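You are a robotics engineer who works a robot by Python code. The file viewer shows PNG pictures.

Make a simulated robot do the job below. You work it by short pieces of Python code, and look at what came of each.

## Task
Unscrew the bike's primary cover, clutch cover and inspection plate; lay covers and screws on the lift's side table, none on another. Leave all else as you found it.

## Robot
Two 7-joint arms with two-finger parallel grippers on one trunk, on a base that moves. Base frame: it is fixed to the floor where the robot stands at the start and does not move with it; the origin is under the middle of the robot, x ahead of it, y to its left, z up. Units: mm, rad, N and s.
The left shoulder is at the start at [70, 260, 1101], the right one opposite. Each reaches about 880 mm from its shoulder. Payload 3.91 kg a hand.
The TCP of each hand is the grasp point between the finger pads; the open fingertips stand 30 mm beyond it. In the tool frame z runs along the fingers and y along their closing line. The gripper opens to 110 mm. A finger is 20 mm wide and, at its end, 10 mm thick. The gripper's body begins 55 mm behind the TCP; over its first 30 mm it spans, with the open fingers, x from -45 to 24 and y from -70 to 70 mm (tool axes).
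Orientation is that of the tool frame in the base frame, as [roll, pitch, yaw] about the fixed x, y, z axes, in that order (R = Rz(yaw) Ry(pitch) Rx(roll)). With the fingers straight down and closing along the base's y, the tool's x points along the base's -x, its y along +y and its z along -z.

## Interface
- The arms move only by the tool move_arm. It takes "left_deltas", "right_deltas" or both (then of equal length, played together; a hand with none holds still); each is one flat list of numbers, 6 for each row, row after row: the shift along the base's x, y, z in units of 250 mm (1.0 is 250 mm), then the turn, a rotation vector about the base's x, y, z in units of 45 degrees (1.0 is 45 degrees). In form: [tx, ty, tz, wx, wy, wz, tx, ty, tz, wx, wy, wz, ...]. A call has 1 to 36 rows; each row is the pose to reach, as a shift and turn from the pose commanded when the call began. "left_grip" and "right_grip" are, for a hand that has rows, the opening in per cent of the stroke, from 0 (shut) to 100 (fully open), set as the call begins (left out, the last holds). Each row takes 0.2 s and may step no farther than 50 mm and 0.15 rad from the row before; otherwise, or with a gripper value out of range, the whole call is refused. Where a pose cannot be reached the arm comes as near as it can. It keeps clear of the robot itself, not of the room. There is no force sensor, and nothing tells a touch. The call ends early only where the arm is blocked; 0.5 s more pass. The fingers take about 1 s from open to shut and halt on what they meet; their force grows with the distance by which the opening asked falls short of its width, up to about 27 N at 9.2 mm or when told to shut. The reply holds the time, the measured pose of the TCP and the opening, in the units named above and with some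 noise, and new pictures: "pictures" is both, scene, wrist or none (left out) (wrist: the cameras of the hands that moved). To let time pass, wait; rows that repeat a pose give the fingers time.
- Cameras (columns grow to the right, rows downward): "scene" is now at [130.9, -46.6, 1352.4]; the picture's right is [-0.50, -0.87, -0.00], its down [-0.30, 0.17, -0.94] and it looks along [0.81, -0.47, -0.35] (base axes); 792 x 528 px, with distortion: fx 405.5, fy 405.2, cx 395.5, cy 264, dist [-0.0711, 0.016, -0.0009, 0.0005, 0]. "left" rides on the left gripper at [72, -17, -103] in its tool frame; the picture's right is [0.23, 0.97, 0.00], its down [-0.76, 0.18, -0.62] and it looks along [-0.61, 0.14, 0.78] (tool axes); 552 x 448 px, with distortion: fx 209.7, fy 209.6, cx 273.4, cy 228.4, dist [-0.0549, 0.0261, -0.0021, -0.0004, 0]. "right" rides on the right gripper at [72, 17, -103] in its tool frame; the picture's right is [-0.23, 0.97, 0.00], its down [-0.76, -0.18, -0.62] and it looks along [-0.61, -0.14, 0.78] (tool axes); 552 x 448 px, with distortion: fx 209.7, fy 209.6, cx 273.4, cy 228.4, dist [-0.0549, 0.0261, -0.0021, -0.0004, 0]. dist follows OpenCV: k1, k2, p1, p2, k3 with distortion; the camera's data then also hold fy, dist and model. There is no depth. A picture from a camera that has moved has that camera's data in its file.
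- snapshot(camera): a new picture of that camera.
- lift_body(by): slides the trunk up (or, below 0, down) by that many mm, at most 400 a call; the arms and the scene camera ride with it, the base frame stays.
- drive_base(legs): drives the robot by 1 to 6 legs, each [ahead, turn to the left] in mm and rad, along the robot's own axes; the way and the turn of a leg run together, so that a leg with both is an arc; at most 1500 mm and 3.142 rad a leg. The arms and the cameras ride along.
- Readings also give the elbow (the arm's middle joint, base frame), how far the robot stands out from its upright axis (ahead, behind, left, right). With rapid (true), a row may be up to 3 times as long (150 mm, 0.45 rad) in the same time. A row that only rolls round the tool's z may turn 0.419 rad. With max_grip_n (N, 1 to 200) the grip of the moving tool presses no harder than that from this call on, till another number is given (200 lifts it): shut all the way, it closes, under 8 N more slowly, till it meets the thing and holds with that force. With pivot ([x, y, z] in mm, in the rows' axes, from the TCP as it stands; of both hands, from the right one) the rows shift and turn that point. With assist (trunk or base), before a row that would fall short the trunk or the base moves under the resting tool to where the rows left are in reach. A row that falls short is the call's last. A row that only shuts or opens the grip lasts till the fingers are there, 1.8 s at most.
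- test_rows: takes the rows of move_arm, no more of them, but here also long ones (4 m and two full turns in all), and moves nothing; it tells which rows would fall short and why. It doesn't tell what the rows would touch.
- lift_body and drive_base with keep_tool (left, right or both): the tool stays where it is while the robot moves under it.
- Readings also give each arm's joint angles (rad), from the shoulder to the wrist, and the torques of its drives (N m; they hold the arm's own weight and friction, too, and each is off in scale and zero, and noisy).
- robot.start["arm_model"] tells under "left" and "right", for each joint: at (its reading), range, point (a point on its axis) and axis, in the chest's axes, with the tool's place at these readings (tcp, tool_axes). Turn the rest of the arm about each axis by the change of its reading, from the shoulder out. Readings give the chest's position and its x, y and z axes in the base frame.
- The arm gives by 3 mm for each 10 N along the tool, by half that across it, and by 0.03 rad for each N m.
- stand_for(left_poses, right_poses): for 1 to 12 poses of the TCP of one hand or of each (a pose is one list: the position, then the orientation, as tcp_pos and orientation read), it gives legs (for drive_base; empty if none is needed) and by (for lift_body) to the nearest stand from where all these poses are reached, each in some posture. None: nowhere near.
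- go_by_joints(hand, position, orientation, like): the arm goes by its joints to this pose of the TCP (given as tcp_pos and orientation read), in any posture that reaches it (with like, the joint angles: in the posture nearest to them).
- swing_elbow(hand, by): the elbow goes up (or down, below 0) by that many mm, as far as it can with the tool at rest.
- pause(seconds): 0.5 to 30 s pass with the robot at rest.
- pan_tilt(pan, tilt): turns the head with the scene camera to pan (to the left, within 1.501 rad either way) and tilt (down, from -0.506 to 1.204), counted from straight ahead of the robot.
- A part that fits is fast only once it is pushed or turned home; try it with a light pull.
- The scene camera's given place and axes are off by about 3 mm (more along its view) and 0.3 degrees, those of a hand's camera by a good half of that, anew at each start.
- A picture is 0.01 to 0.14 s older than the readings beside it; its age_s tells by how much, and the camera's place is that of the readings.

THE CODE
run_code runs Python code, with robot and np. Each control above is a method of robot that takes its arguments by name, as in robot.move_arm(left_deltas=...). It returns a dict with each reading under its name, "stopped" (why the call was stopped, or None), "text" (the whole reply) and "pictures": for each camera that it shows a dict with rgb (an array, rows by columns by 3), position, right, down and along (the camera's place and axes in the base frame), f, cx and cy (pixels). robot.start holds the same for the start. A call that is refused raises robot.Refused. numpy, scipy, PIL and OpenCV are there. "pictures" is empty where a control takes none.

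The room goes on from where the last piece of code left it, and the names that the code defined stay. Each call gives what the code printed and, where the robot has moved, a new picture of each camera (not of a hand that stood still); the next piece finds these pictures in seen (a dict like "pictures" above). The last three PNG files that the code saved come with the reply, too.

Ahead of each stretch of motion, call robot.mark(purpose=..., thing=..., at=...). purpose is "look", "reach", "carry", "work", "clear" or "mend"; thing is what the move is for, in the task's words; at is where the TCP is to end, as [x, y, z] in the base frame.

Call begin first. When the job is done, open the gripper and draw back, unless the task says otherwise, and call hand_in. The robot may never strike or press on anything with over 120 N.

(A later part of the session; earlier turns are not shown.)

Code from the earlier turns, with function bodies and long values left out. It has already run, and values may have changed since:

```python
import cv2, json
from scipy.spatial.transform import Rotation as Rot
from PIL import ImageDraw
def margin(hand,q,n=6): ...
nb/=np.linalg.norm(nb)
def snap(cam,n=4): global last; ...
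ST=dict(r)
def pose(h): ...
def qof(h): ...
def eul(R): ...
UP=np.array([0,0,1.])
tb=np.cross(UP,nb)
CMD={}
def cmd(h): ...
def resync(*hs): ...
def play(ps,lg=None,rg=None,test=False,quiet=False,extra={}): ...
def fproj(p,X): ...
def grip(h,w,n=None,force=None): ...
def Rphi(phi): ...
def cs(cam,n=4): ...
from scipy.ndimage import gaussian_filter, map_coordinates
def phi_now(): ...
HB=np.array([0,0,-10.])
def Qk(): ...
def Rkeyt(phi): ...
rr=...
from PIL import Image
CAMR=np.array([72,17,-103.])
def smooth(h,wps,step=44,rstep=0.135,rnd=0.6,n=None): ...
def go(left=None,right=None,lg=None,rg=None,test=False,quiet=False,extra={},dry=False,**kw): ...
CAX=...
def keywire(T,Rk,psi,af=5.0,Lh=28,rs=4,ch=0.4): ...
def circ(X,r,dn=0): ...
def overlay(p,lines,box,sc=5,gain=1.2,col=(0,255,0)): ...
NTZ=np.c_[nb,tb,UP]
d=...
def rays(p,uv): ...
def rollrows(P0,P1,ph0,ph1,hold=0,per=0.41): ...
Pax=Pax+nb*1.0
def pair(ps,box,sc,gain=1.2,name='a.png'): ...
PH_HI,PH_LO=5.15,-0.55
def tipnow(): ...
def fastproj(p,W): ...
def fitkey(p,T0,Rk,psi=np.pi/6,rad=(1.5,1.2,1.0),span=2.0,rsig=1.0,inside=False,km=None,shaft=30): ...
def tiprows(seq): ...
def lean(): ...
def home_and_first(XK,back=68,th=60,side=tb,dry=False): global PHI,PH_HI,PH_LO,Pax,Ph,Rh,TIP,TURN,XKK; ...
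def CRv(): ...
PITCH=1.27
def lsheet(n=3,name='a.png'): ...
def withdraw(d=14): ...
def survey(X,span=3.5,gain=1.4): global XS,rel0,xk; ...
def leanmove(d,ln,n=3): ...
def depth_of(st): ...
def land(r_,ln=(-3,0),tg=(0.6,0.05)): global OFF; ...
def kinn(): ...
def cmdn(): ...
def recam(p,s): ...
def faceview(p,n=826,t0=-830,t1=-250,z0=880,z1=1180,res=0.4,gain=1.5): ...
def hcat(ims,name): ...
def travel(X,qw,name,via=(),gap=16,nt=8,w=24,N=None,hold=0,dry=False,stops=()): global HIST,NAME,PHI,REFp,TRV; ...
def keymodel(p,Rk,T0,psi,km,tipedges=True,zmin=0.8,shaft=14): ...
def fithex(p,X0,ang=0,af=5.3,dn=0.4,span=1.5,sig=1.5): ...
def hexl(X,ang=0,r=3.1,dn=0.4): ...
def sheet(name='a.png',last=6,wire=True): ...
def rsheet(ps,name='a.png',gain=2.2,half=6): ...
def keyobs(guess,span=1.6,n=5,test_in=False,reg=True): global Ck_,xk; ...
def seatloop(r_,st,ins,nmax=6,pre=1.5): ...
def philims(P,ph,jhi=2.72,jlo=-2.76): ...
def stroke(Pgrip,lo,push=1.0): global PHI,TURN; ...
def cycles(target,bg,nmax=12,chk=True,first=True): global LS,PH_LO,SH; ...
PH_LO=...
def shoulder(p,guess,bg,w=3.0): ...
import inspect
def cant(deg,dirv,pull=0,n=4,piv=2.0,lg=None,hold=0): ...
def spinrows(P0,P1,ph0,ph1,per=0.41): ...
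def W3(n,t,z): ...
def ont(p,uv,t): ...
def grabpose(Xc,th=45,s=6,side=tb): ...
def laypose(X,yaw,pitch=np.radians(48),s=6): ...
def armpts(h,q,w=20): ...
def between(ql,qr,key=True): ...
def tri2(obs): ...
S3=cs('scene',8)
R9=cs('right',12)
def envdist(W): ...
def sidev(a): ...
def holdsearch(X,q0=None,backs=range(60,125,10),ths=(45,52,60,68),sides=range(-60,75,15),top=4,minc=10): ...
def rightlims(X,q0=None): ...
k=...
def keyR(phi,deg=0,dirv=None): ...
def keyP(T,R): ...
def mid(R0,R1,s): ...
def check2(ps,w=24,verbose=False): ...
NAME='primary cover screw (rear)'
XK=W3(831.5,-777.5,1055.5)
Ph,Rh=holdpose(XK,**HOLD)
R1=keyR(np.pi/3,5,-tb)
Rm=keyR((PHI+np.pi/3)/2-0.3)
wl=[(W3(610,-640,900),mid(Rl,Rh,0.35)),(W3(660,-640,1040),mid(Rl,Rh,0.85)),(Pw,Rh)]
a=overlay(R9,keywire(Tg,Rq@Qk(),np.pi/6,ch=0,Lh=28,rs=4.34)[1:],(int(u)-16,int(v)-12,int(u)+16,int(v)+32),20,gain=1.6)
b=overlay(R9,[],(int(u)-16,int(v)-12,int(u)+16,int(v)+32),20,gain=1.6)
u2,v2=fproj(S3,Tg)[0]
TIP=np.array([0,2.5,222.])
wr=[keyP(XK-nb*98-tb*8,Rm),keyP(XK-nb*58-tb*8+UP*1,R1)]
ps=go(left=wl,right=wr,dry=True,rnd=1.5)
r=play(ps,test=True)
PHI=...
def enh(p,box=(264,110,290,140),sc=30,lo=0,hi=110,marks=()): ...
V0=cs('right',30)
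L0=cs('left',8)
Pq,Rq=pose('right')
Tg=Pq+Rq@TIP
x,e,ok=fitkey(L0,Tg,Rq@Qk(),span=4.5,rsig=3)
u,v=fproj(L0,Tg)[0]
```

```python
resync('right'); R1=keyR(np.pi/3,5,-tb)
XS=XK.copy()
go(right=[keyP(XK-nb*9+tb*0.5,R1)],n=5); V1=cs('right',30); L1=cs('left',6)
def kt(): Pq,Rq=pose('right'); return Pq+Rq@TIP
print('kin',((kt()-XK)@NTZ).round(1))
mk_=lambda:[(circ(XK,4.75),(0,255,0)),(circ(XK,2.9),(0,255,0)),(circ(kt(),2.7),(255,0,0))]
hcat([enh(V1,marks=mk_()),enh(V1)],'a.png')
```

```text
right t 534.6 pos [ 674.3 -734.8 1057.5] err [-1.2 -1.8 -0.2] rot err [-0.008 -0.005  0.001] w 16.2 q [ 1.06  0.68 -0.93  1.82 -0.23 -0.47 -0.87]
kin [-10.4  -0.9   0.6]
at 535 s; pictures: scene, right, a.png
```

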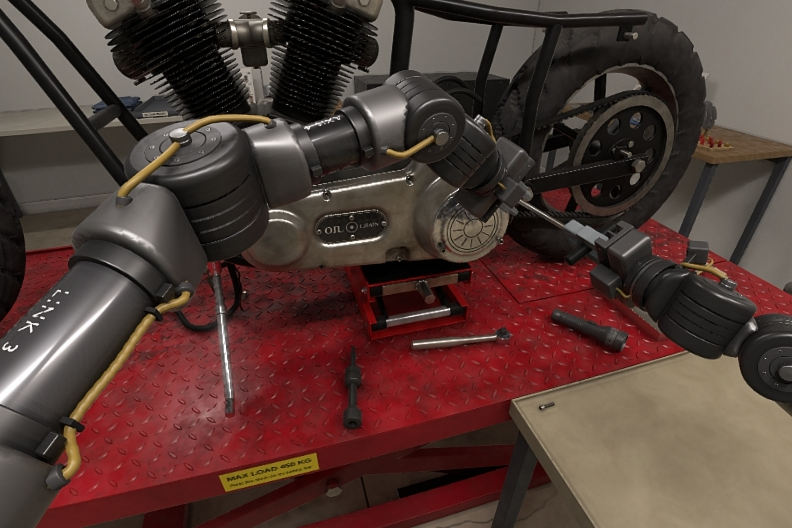

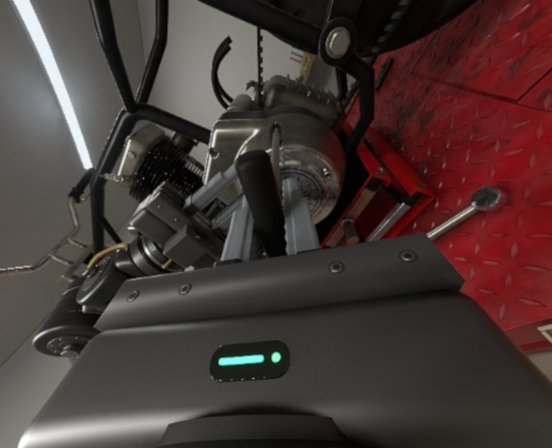

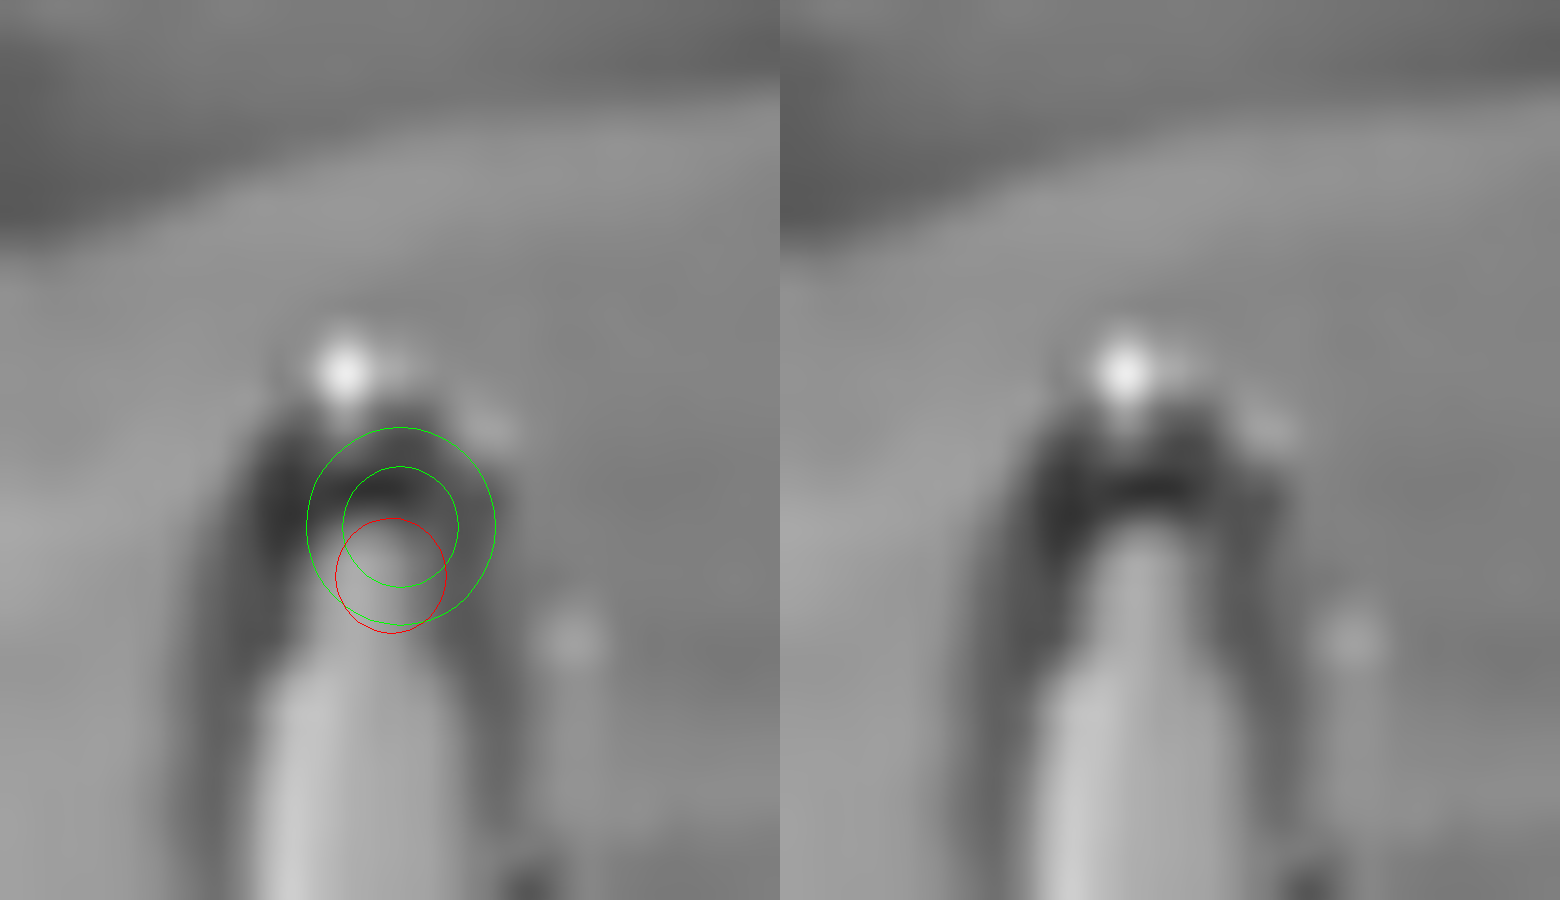

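```python
def kinavg(n=12):
    Ps=[];Rs=[]
    for i in range(n):
        r=robot.snapshot(camera='right'); Ps.append(r['right_tcp_pos']); Rs.append(r['right_orientation'])
    return np.mean(Ps,0),Rot.from_euler('xyz',Rs).mean().as_matrix()
def kt(): Pq,Rq=kinavg(); return Pq+Rq@TIP
VH=[]
def vobs(n=20,gain=(0,110)):
    p=cs('right',n); T=kt(); k=(T-XK)@NTZ; print('kin',k.round(1),'cmd',((tipnow()-XK)@NTZ).round(1),'tq',ST['right_joint torques'][:4])
    VH.append(enh(p,box=(267,116,287,138),sc=26,lo=gain[0],hi=gain[1])); return p,k
def vsheet(n=3): hcat(VH[-n:],'a.png')
p,k=vobs()
d=np.array([0.8,1.3,-0.1])-k; tiprows([(d*[0.7,1,1],0),(d,0)]); p,k=vobs(); vsheet()
```

```text
Traceback (most recent call last):
  File "code208", line 12, in <module>
    p,k=vobs()
        ~~~~^^
  File "code208", line 9, in vobs
    p=cs('right',n); T=kt(); k=(T-XK)@NTZ; print('kin',k.round(1),'cmd',((tipnow()-XK)@NTZ).round(1),'tq',ST['right_joint torques'][:4])
                       ~~^^
  File "code208", line 6, in kt
    def kt(): Pq,Rq=kinavg(); return Pq+Rq@TIP
                    ~~~~~~^^
  File "code208", line 4, in kinavg
    r=robot.snapshot(camera='right'); Ps.append(r['right_tcp_pos']); Rs.append(r['right_orientation'])
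                                                ~^^^^^^^^^^^^^^^^^
KeyError: 'right_tcp_pos'
at 535 s; pictures: none, as the robot has not moved
```

```python
print(np.std([robot.snapshot(camera='right')['pictures']['right']['position'] for i in range(6)],0))
def kt(): Pq,Rq=pose('right'); return Pq+Rq@TIP
p,k=vobs()
d=np.array([0.8,1.3,-0.1])-k; tiprows([(d*[0.7,1,1],0),(d,0)]); p,k=vobs(); vsheet()
```

```text
[0. 0. 0.]
kin [-10.4  -0.9   0.6] cmd [-9.   0.5  0. ] tq [22.81, 5.15, 9.23, 4.72]
kin [0.8 1.2 2.3] cmd [ 2.2  2.7 -0.7] tq [24.36, 4.4, 8.88, 4.04]
at 536 s; pictures: scene, right, a.png
```

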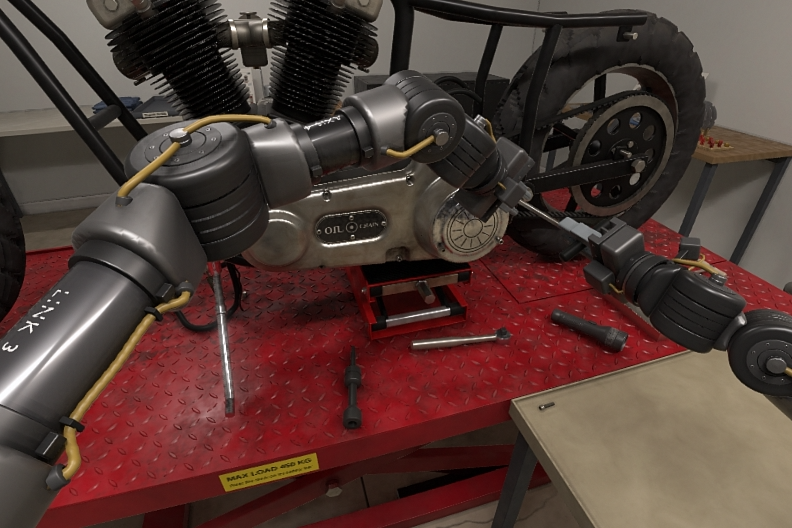

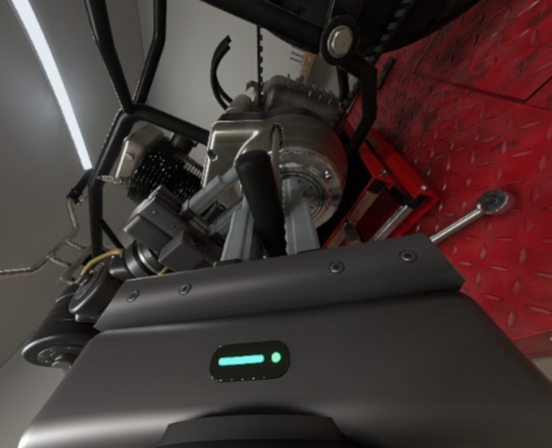

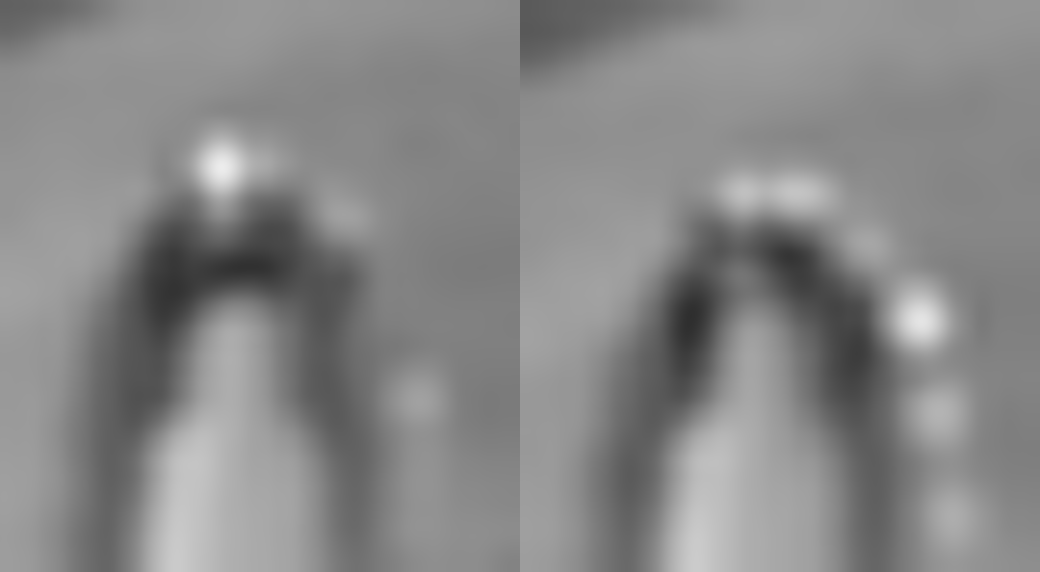

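```python
tiprows([([1.0,-0.3,-0.7],0),([1.2,-3.2,-1.0],0)]); p,k=vobs(); vsheet()
```

```text
kin [ 2.4 -1.1 -0.3] cmd [ 3.4 -0.5 -1.7] tq [23.76, 4.62, 8.79, 3.79]
at 536 s; pictures: scene, a.png
```

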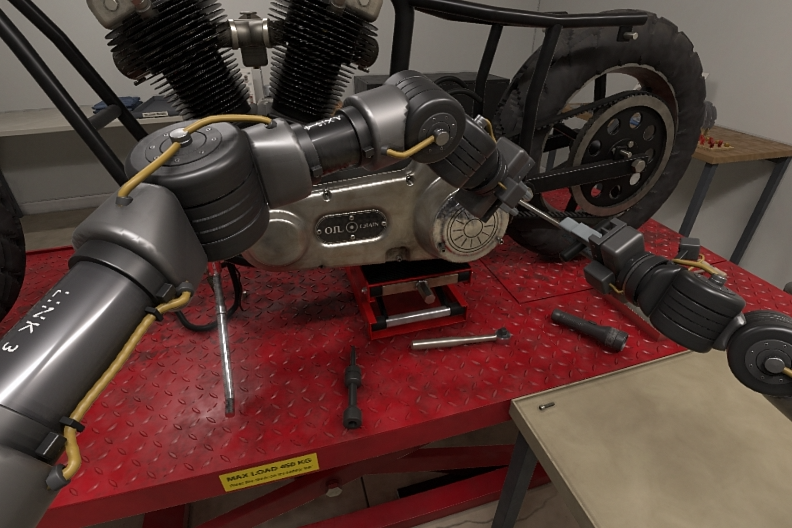

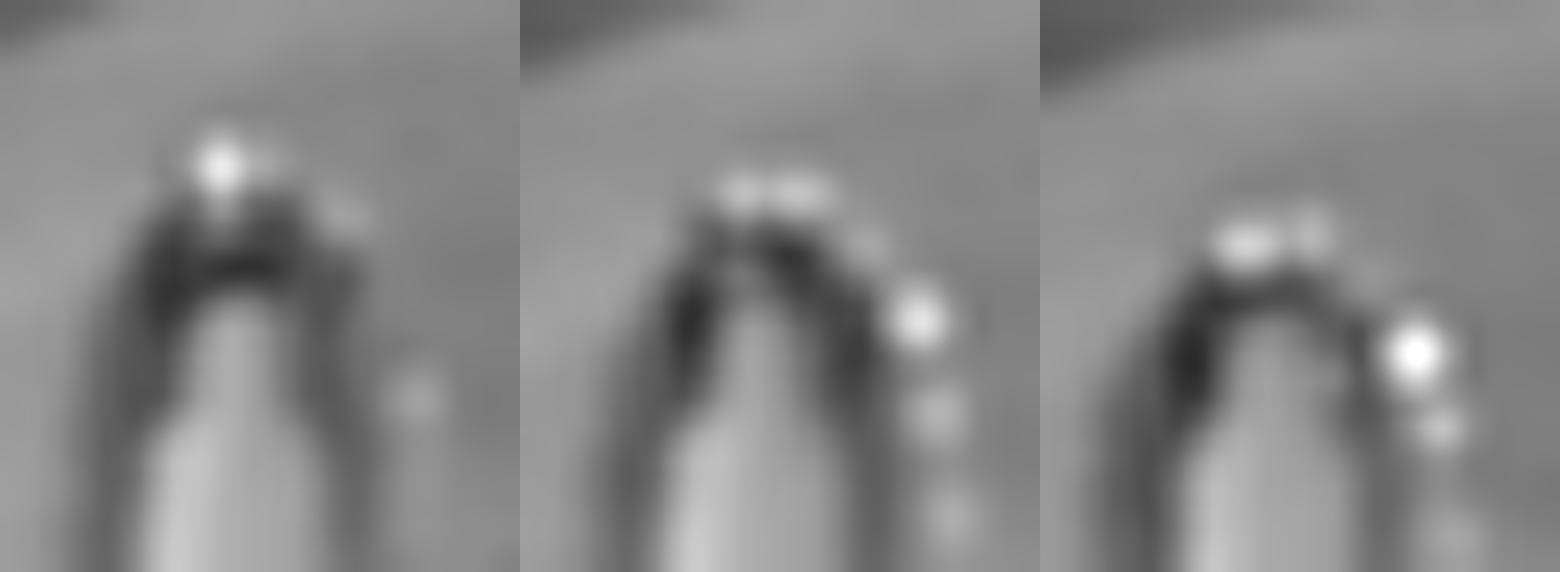

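```python
tiprows([([1.8,0.2,0.2],0),([3.5,0.4,0.4],0)]); p,k=vobs(); vsheet()
```

```text
kin [ 4.4 -0.4 -0.2] cmd [ 6.9 -0.1 -1.3] tq [24.34, 4.11, 9.02, 3.6]
at 537 s; pictures: scene, a.png
```

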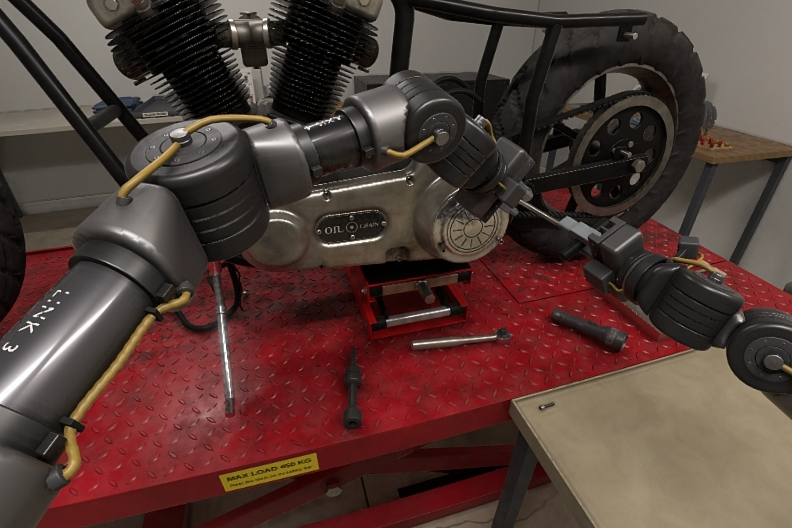

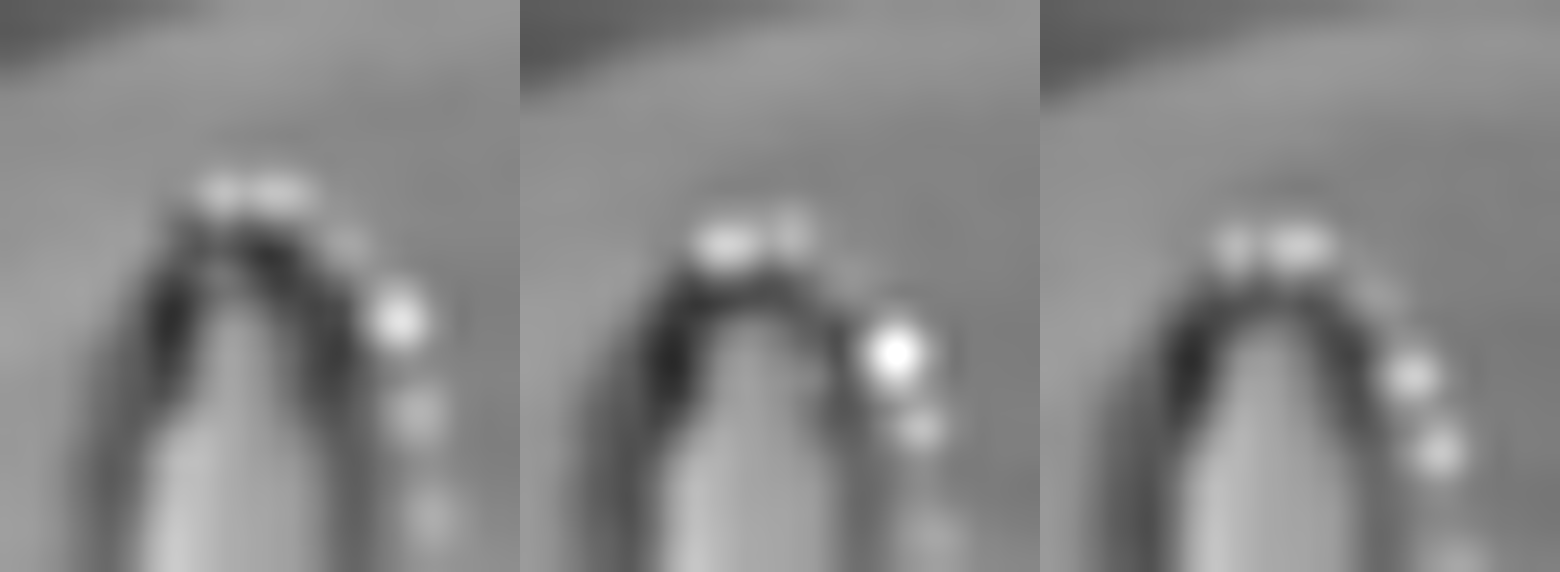

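```python
def firststroke(XK,Ph,Rh,lo=None,via=None):
    global PHI,TIP,PH_HI,PH_LO,Pax,TURN,XKK,RS
    XKK=XK; Pax=XK+nb*(4.3+2.0-222); L=philims(Pax,PHI); PH_HI,PH_LO=L[0],L[2]
    if lo is not None: PH_LO=max(PH_LO,lo)
    PH_HI=min(PH_HI,PH_LO+5.9); print('limits',L,PH_HI,PH_LO)
    rr=smooth('right',[(Pax,Rphi(PHI))],n=3)+rollrows(Pax,Pax,PHI,PH_LO)
    pl=[cmd('left')]*2+smooth('left',(via or [])+[(Ph,Rh)],n=len(rr)-2); ps={'left':pl,'right':rr}; c=check2(ps)
    if c[1]<4 or c[2]<6 or c[6]<0.05 or c[5]<0.05 or c[7]<815: print('NOT MOVED'); return False
    if 'short' in play(ps,test=True)['text']: return False
    robot.mark(purpose='work',thing='unscrew '+NAME,at=[float(v) for v in Pax])
    r=play(ps,lg=24); TURN=(PHI-PH_LO-0.16)/(2*np.pi); PHI=PH_LO; TIP=np.array([0,0,222.]); RS=[cs('right',6)]
    return not r['stopped']
Ph=Ph+UP*0.5
ok=firststroke(XK,Ph,Rh); L2=cs('left',4); overlay(L2,[],(190,60,350,260),4,gain=1.3).save('a.png'); print(ok,TURN)
```

```text
limits [5.447197551196598, (0.28, array([ 317., -662.,  841.])), -0.2528024488034024, (0.68, array([ 248., -916., 1043.]))] 5.447197551196598 -0.2528024488034024
rows 7 {'arms': 34.0, 'key-hand': 7.0, 'left-env': 15.0, 'forearm': 82.0, 'tip-env': -22.0, 'mgL': 0.31, 'mgR': 0.68, 'elbowR': 960.0} qL [ 1.79 -0.09 -1.67  0.68 -0.72  0.02 -0.02] qR [ 1.25  0.68 -1.26  1.83 -0.01 -0.63 -2.09]
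every row is in reach
left t 539.1 pos [ 801.  -697.4 1061. ] err [ 1.1 -0.1  0.4] rot err [ 0.003 -0.002  0.002] w 23.8 q [ 1.79 -0.1  -1.67  0.66 -0.72  0.03 -0.03]
right t 539.1 pos [ 686.9 -716.9 1057.1] err [-1.4 -2.8  1.6] rot err [-0.003 -0.003  0.009] w 16.2 q [ 1.26  0.69 -1.27  1.83 -0.   -0.61 -2.08]
True 0.18143663512476071
at 539 s; pictures: scene, right, left, a.png
```

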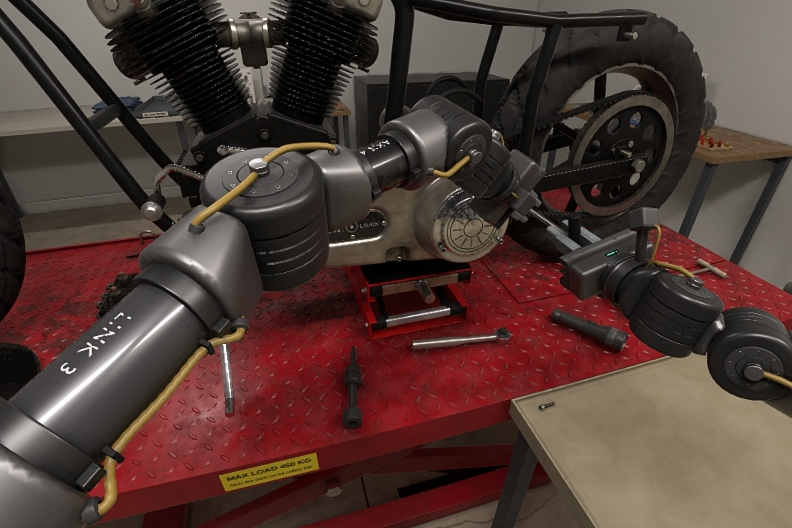

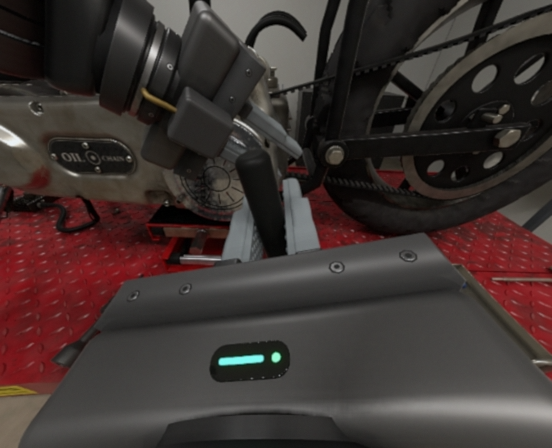

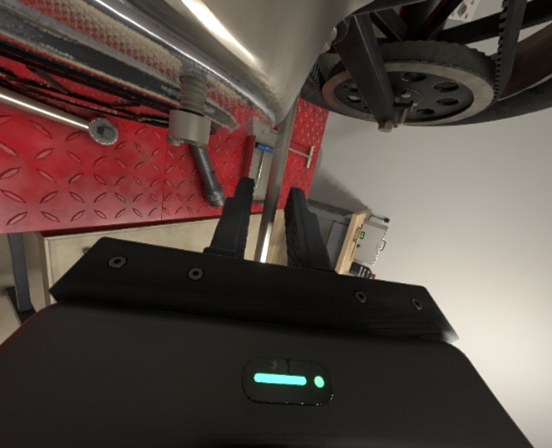

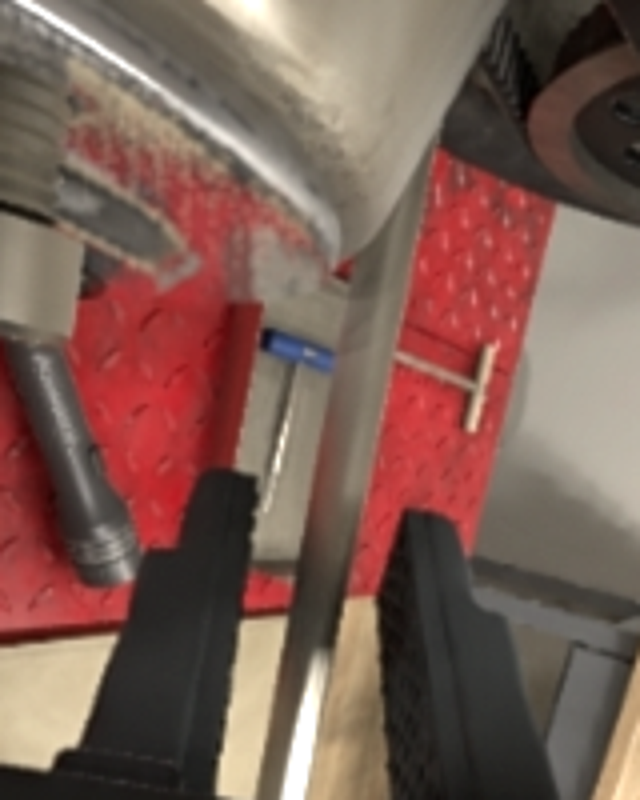

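```python
def fixcmd(h,d): P,R=cmd(h); CMD[h]=(P+NTZ@np.array(d,float),R)
fixcmd('right',[-0.8,-2,1.2])
rr=rollrows(Pax,Pax,PHI,-0.9); play({'right':rr+[rr[-1]],'left':[cmd('left')]*(len(rr)+1)},quiet=True); TURN+=(PHI+0.9)/(2*np.pi); PHI=PH_LO=-0.9; PH_HI=4.85
grip('left',0,force=4); RS=[cs('right',6)]
def cyc(target,nmax=12):
    global PH_LO
    for i in range(nmax):
        if TURN>target-0.12: break
        lo=max(PH_LO,PHI+2*np.pi*(1-(target-TURN)))
        if lo>PH_HI-0.3: lo=PH_HI-0.3
        if not stroke(Pax-nb*(1.0+TURN*PITCH),lo): return False
        print(); RS.append(cs('right',6))
        if abs(ST['right_gripper_width']-16)>1.5: print('grip odd'); return False
    return True
ok=cyc(TURN+2); print(ok,TURN)
pair([RS[0],RS[-2],RS[-1]],(225,120,310,200),6)
```

```text
Traceback (most recent call last):
  File "code213", line 3, in <module>
    rr=rollrows(Pax,Pax,PHI,-0.9); play({'right':rr+[rr[-1]],'left':[cmd('left')]*(len(rr)+1)},quiet=True); TURN+=(PHI+0.9)/(2*np.pi); PHI=PH_LO=-0.9; PH_HI=4.85
                                   ~~~~^^^^^^^^^^^^^^^^^^^^^^^^^^^^^^^^^^^^^^^^^^^^^^^^^^^^^^^^^^^^^^^^^^^
  File "code12", line 42, in play
    r=upd(robot.move_arm(**a,**extra))
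          ~~~~~~~~~~~~~~^^^^^^^^^^^^^
Refused: row 1 steps farther than a row can; nothing moved
at 539 s; pictures: scene
```

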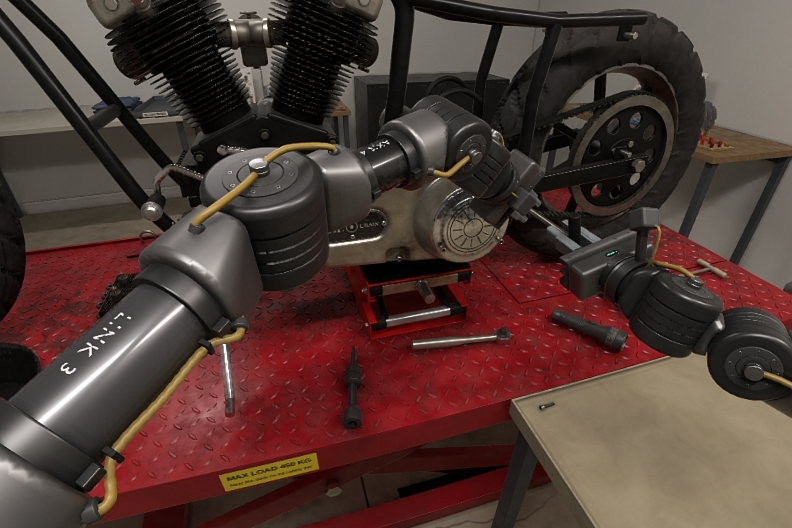

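```python
rr=[(Pax,Rphi(PHI-0.14))]+rollrows(Pax,Pax,PHI-0.14,-0.9); play({'right':rr},quiet=True); TURN+=(PHI+0.9)/(2*np.pi); PHI=PH_LO=-0.9; PH_HI=4.85
grip('left',0,force=4); RS=[cs('right',6)]
def cyc(target,nmax=12):
    global PH_LO
    for i in range(nmax):
        if TURN>target-0.12: break
        lo=max(PH_LO,PHI+2*np.pi*(1-(target-TURN)))
        if lo>PH_HI-0.3: lo=PH_HI-0.3
        if not stroke(Pax-nb*(1.0+TURN*PITCH),lo): return False
        print(); RS.append(cs('right',6))
        if abs(ST['right_gripper_width']-16)>1.5: print('grip odd'); return False
    return True
ok=cyc(TURN+2); print(ok,TURN)
pair([RS[0],RS[-2],RS[-1]],(225,120,310,200),6)
```

```text
left t 541.6 pos [ 800.8 -696.3 1060. ] err [ 0.9  1.  -0.6] rot err [ 0.005 -0.003  0.002] w 8.4 q [ 1.79 -0.09 -1.66  0.66 -0.73  0.02 -0.03]
t 552.0 turns 1.28 elbow 841 1039 w 16.0 8.5 j7 2.33 -2.674 mg 0.68 lag [ 1.7  0.8 -0.2] 
t 562.5 turns 2.28 elbow 839 1046 w 15.8 8.4 j7 2.351 -2.665 mg 0.68 lag [ 3.8  1.9 -0.4] 
True 2.284441324554669
at 563 s; pictures: scene, right, left, a.png
```

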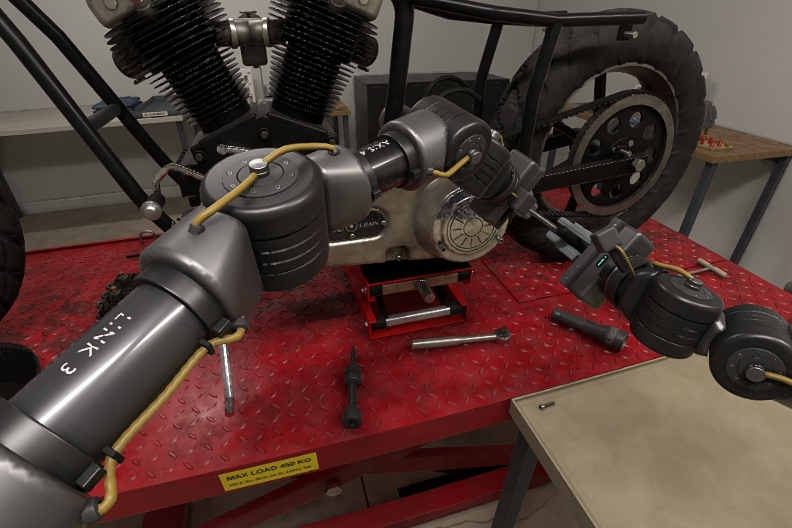

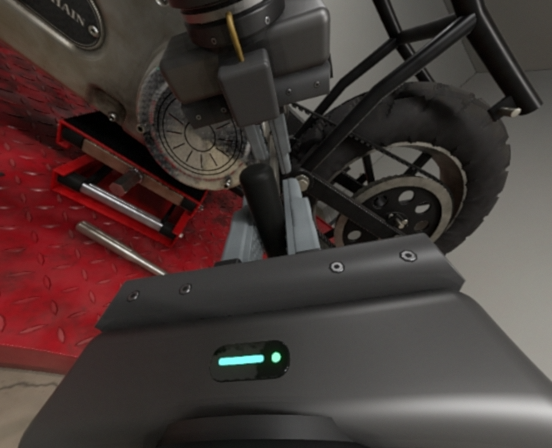

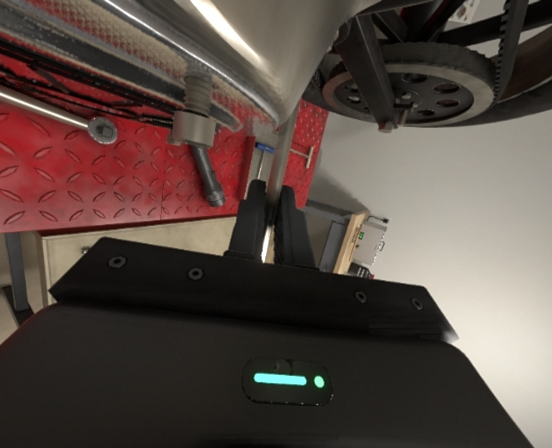

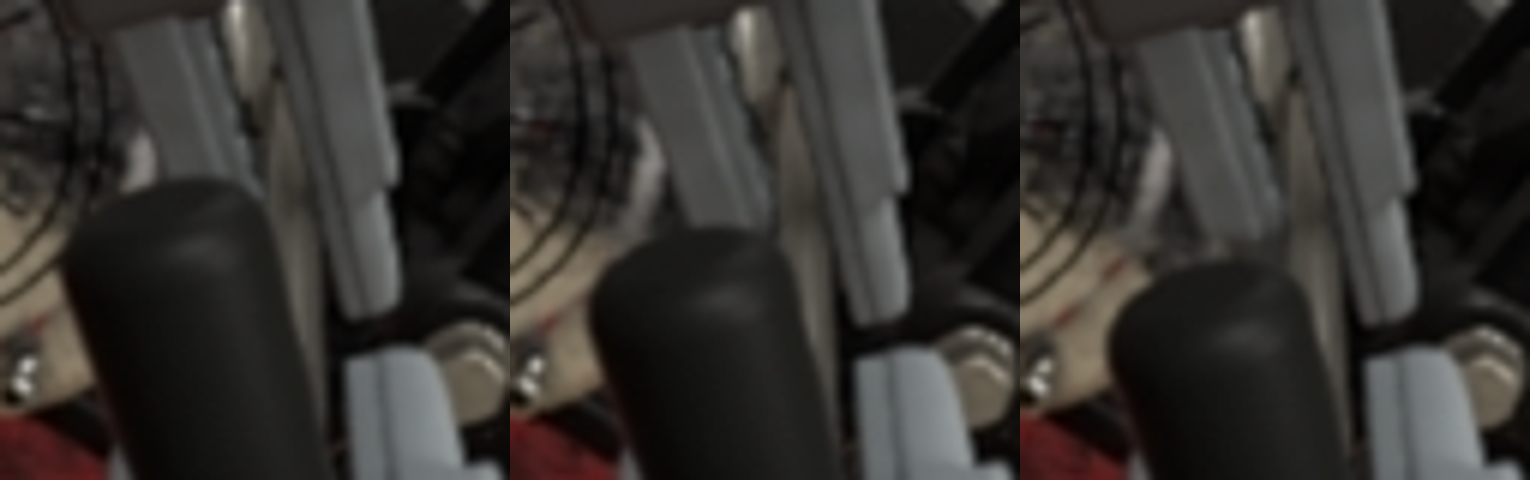

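```python
S4=cs('scene',10); Pq,Rq=pose('right'); print(((Pq-Pax)@NTZ).round(1),(Rq.T@NTZ).round(2))
u,v=fproj(S4,XK-nb*150)[0]
ax=np.array([XK,XK-nb*232]); hd=np.array([Pq+Rq@[-50,0,-10],Pq+Rq@[50,0,-10]])
overlay(S4,[ax,hd],(int(u)-55,int(v)-50,int(u)+65,int(v)+60),9,gain=1.5).save('a.png')
p=RS[-1]; pair([cs('left',6),L2],(230,80,320,270),5,gain=1.5,name='b.png')
for p,uv in zip([RS[0],RS[-2],RS[-1]],[(195,178),(715-510,226),(1232-1020,260)]):
    d=rays(p['raw'],np.array([np.array(uv)/6+(225,120)-0.5]))[0]; Rt=np.c_[p['raw']['right'],p['raw']['down'],p['raw']['along']]@CAX['right']; d=Rt.T@d; X=CAMR+d*((-2-CAMR[2])/d[2]); print(X.round(1))
```

```text
[-5.4 -1.9  0.4] [[-0.01  0.79  0.61]
 [-0.   -0.61  0.79]
 [ 1.    0.01  0.01]]
[41.9  2.3 -2. ]
[37.9  2.  -2. ]
[35.1  1.8 -2. ]
at 563 s; pictures: a.png, b.png
```

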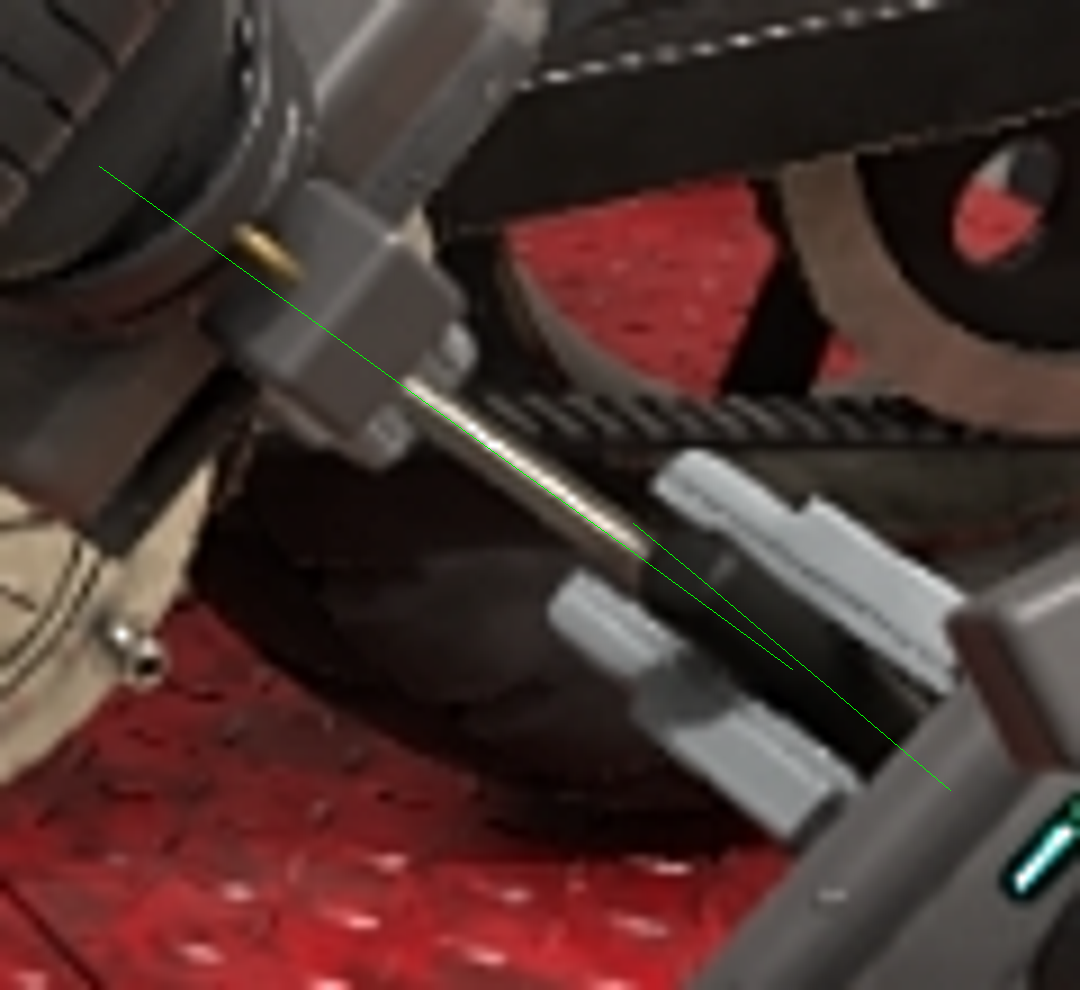

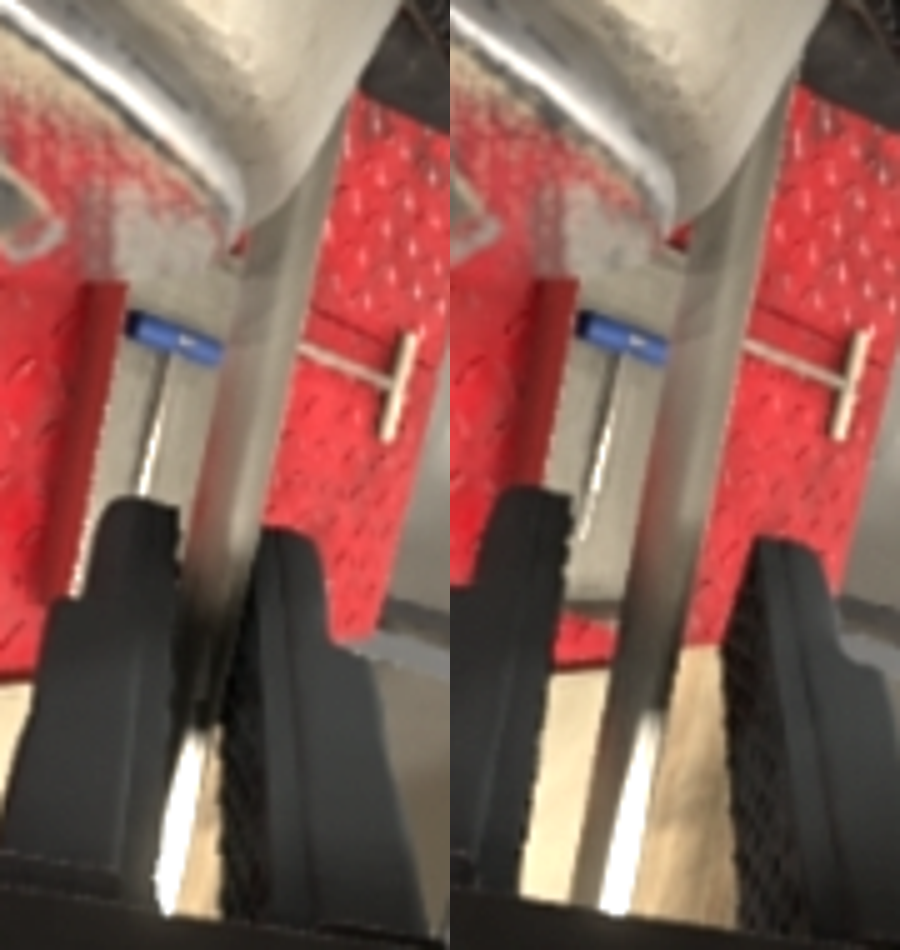

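```python
def handle_x(p):
    im=gaussian_filter(p['rgb'].astype(np.float32).mean(2),0.6); pr=im[138:185,255:262].mean(1); dark=np.median(im[188:200,258:268])
    th=dark+max(8,0.4*dark); i=len(pr)-1
    while i>0 and pr[i]<th: i-=1
    v=138+i+1.0; c=np.array([(258-273.4)/209.7,(v-228.4)/209.6,1.]); r2=c[0]**2+c[1]**2; c[:2]/=(1-0.0549*r2); d=CAX['right'].T@c
    return (CAMR+d*((-2-CAMR[2])/d[2]))[0]
print([round(handle_x(p),1) for p in RS])
SAG=3.8; SAGD=-sidev(38); HX0=handle_x(RS[0])
def stroke(Pgrip,lo,push=1.0):
    global PHI,TURN
    hi=min(PH_HI,PHI+2*np.pi-0.25); ex=np.clip(handle_x(RS[-1])-HX0,-9,9); off=Rphi(PHI)[:,0]*ex+SAGD*SAG
    off=Rphi(hi)[:,0]*(off@Rphi(hi)[:,0])+Rphi(hi)[:,1]*(off@Rphi(hi)[:,1])*0.5
    n=int(np.ceil((hi-PHI)/0.41)); P0=cmd('right')[0]; P0=P0+nb*((Pgrip-P0)@nb)
    r=play({'right':[(P0,Rphi(PHI))]*3+rollrows(P0,P0,PHI,hi-0.14)+[(Pgrip+off,Rphi(hi))]},rg=110,quiet=True); old=PHI; PHI=hi
    if r['stopped']: return False
    ez=ST['right_elbow'][2]; j=qof('right')[6]; P1=Pgrip+nb*push
    r=play({'right':[(Pgrip+off,Rphi(PHI))]*4+[(P1,Rphi(PHI-0.14))]+rollrows(P1,P1,PHI-0.14,lo)},rg=0,quiet=True); PHI=lo; TURN+=1+(old-lo)/(2*np.pi)
    print('t',ST['time'],'turns',round(TURN,2),'off',(off@NTZ).round(1),'elbow',round(ez),round(ST['right_elbow'][2]),'w',ST['right_gripper_width'],ST['left_gripper_width'],'j7',j,qof('right')[6],'mg',round(margin('right',qof('right')),2),'lag',((cmd('right')[0]-pose('right')[0])@NTZ).round(1),end=' ')
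    return not r['stopped']
robot.mark(purpose='work',thing='unscrew '+NAME,at=[float(v) for v in Pax-nb*7])
ok=cyc(TURN+3); print(ok,TURN,[round(handle_x(p),1) for p in RS]); S5=cs('scene',10)
pair(RS[-3:],(225,120,310,200),6,name='b.png'); u,v=fproj(S4,XK-nb*200)[0]; pair([S4,S5],(int(u)-30,int(v)-30,int(u)+45,int(v)+45),10,gain=1.8)
```

```text
[np.float64(33.8), np.float64(29.6), np.float64(26.9)]
t 571.9 turns 3.28 off [ 0.  -8.7 -3.9] elbow 838 1049 w 16.1 8.5 j7 2.368 -2.648 mg 0.67 lag [4.2 1.6 0.3] 
t 581.4 turns 4.28 off [-0.  -1.9 -0.8] elbow 845 1046 w 15.8 8.5 j7 2.402 -2.658 mg 0.67 lag [3.2 1.2 0.7] 
t 590.9 turns 5.28 off [-0.  -1.9 -0.8] elbow 843 1052 w 16.2 8.5 j7 2.426 -2.63 mg 0.66 lag [ 1.4  0.4 -0.6] 
True 5.284441324554669 [np.float64(33.8), np.float64(29.6), np.float64(26.9), np.float64(35.3), np.float64(35.3), np.float64(34.8)]
at 591 s; pictures: scene, right, b.png, a.png
```

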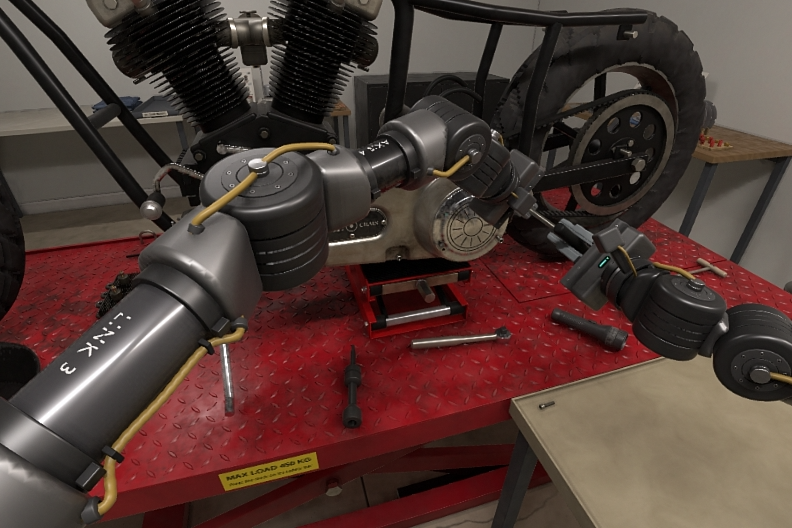

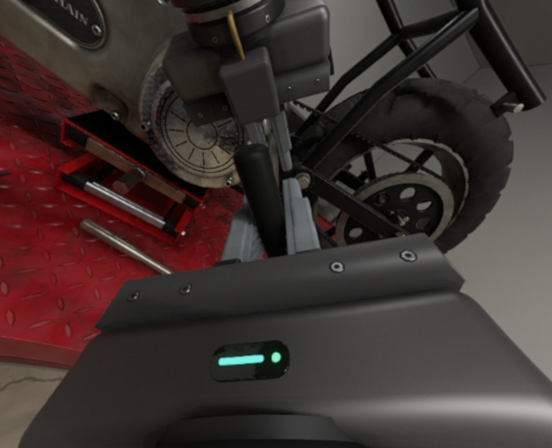

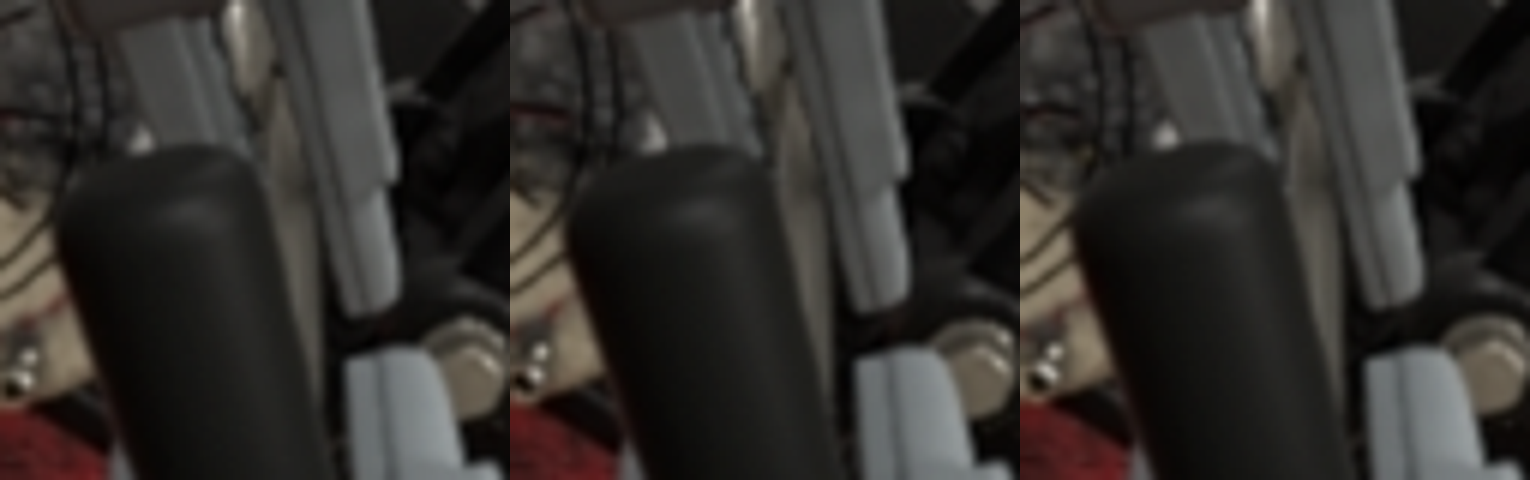

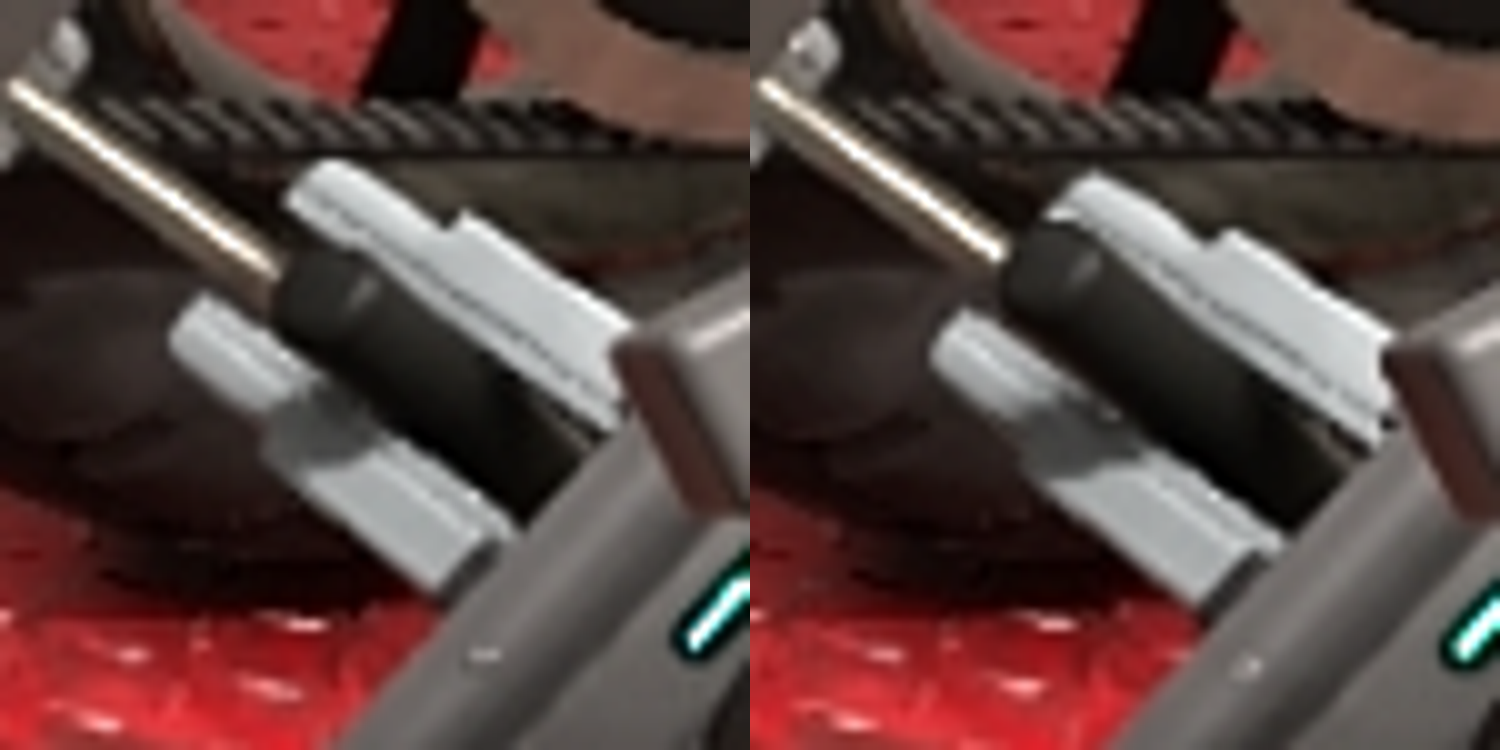

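```python
def handle_edges(p,rows=(205,215,225,235)):
    im=p['rgb'].astype(np.float32).mean(2); out=[]
    for v in rows:
        pr=im[v-3:v+4].mean(0); c=int(262+(v-205)*0.2); dark=pr[c-6:c+6].mean(); e=[]
        for sg in(-1,1):
            i=c
            while pr[i]<dark+14 and abs(i-c)<30: i+=sg
            e.append(i-sg*(pr[i]-(dark+14))/(pr[i]-pr[i-sg]+1e-6))
        out.append(e)
    return np.array(out)
for p in RS: print(handle_edges(p).round(1).ravel())
pair([RS[0],RS[-1]],(225,135,305,260),7,gain=2.5)
```

```text
[247.9 283.2 245.1 283.7 255.9 284.6 259.3 285.1]
[247.8 280.7 245.  283.6 255.6 284.6 259.1 285.1]
[247.9 280.8 244.6 283.6 255.4 284.6 258.9 285.1]
[248.2 280.7 245.9 283.6 256.2 284.5 259.5 285.1]
[248.2 280.7 245.9 283.6 256.2 284.6 259.6 285.1]
[248.1 280.6 246.  283.6 256.1 284.6 259.3 285.1]
at 591 s; pictures: a.png
```

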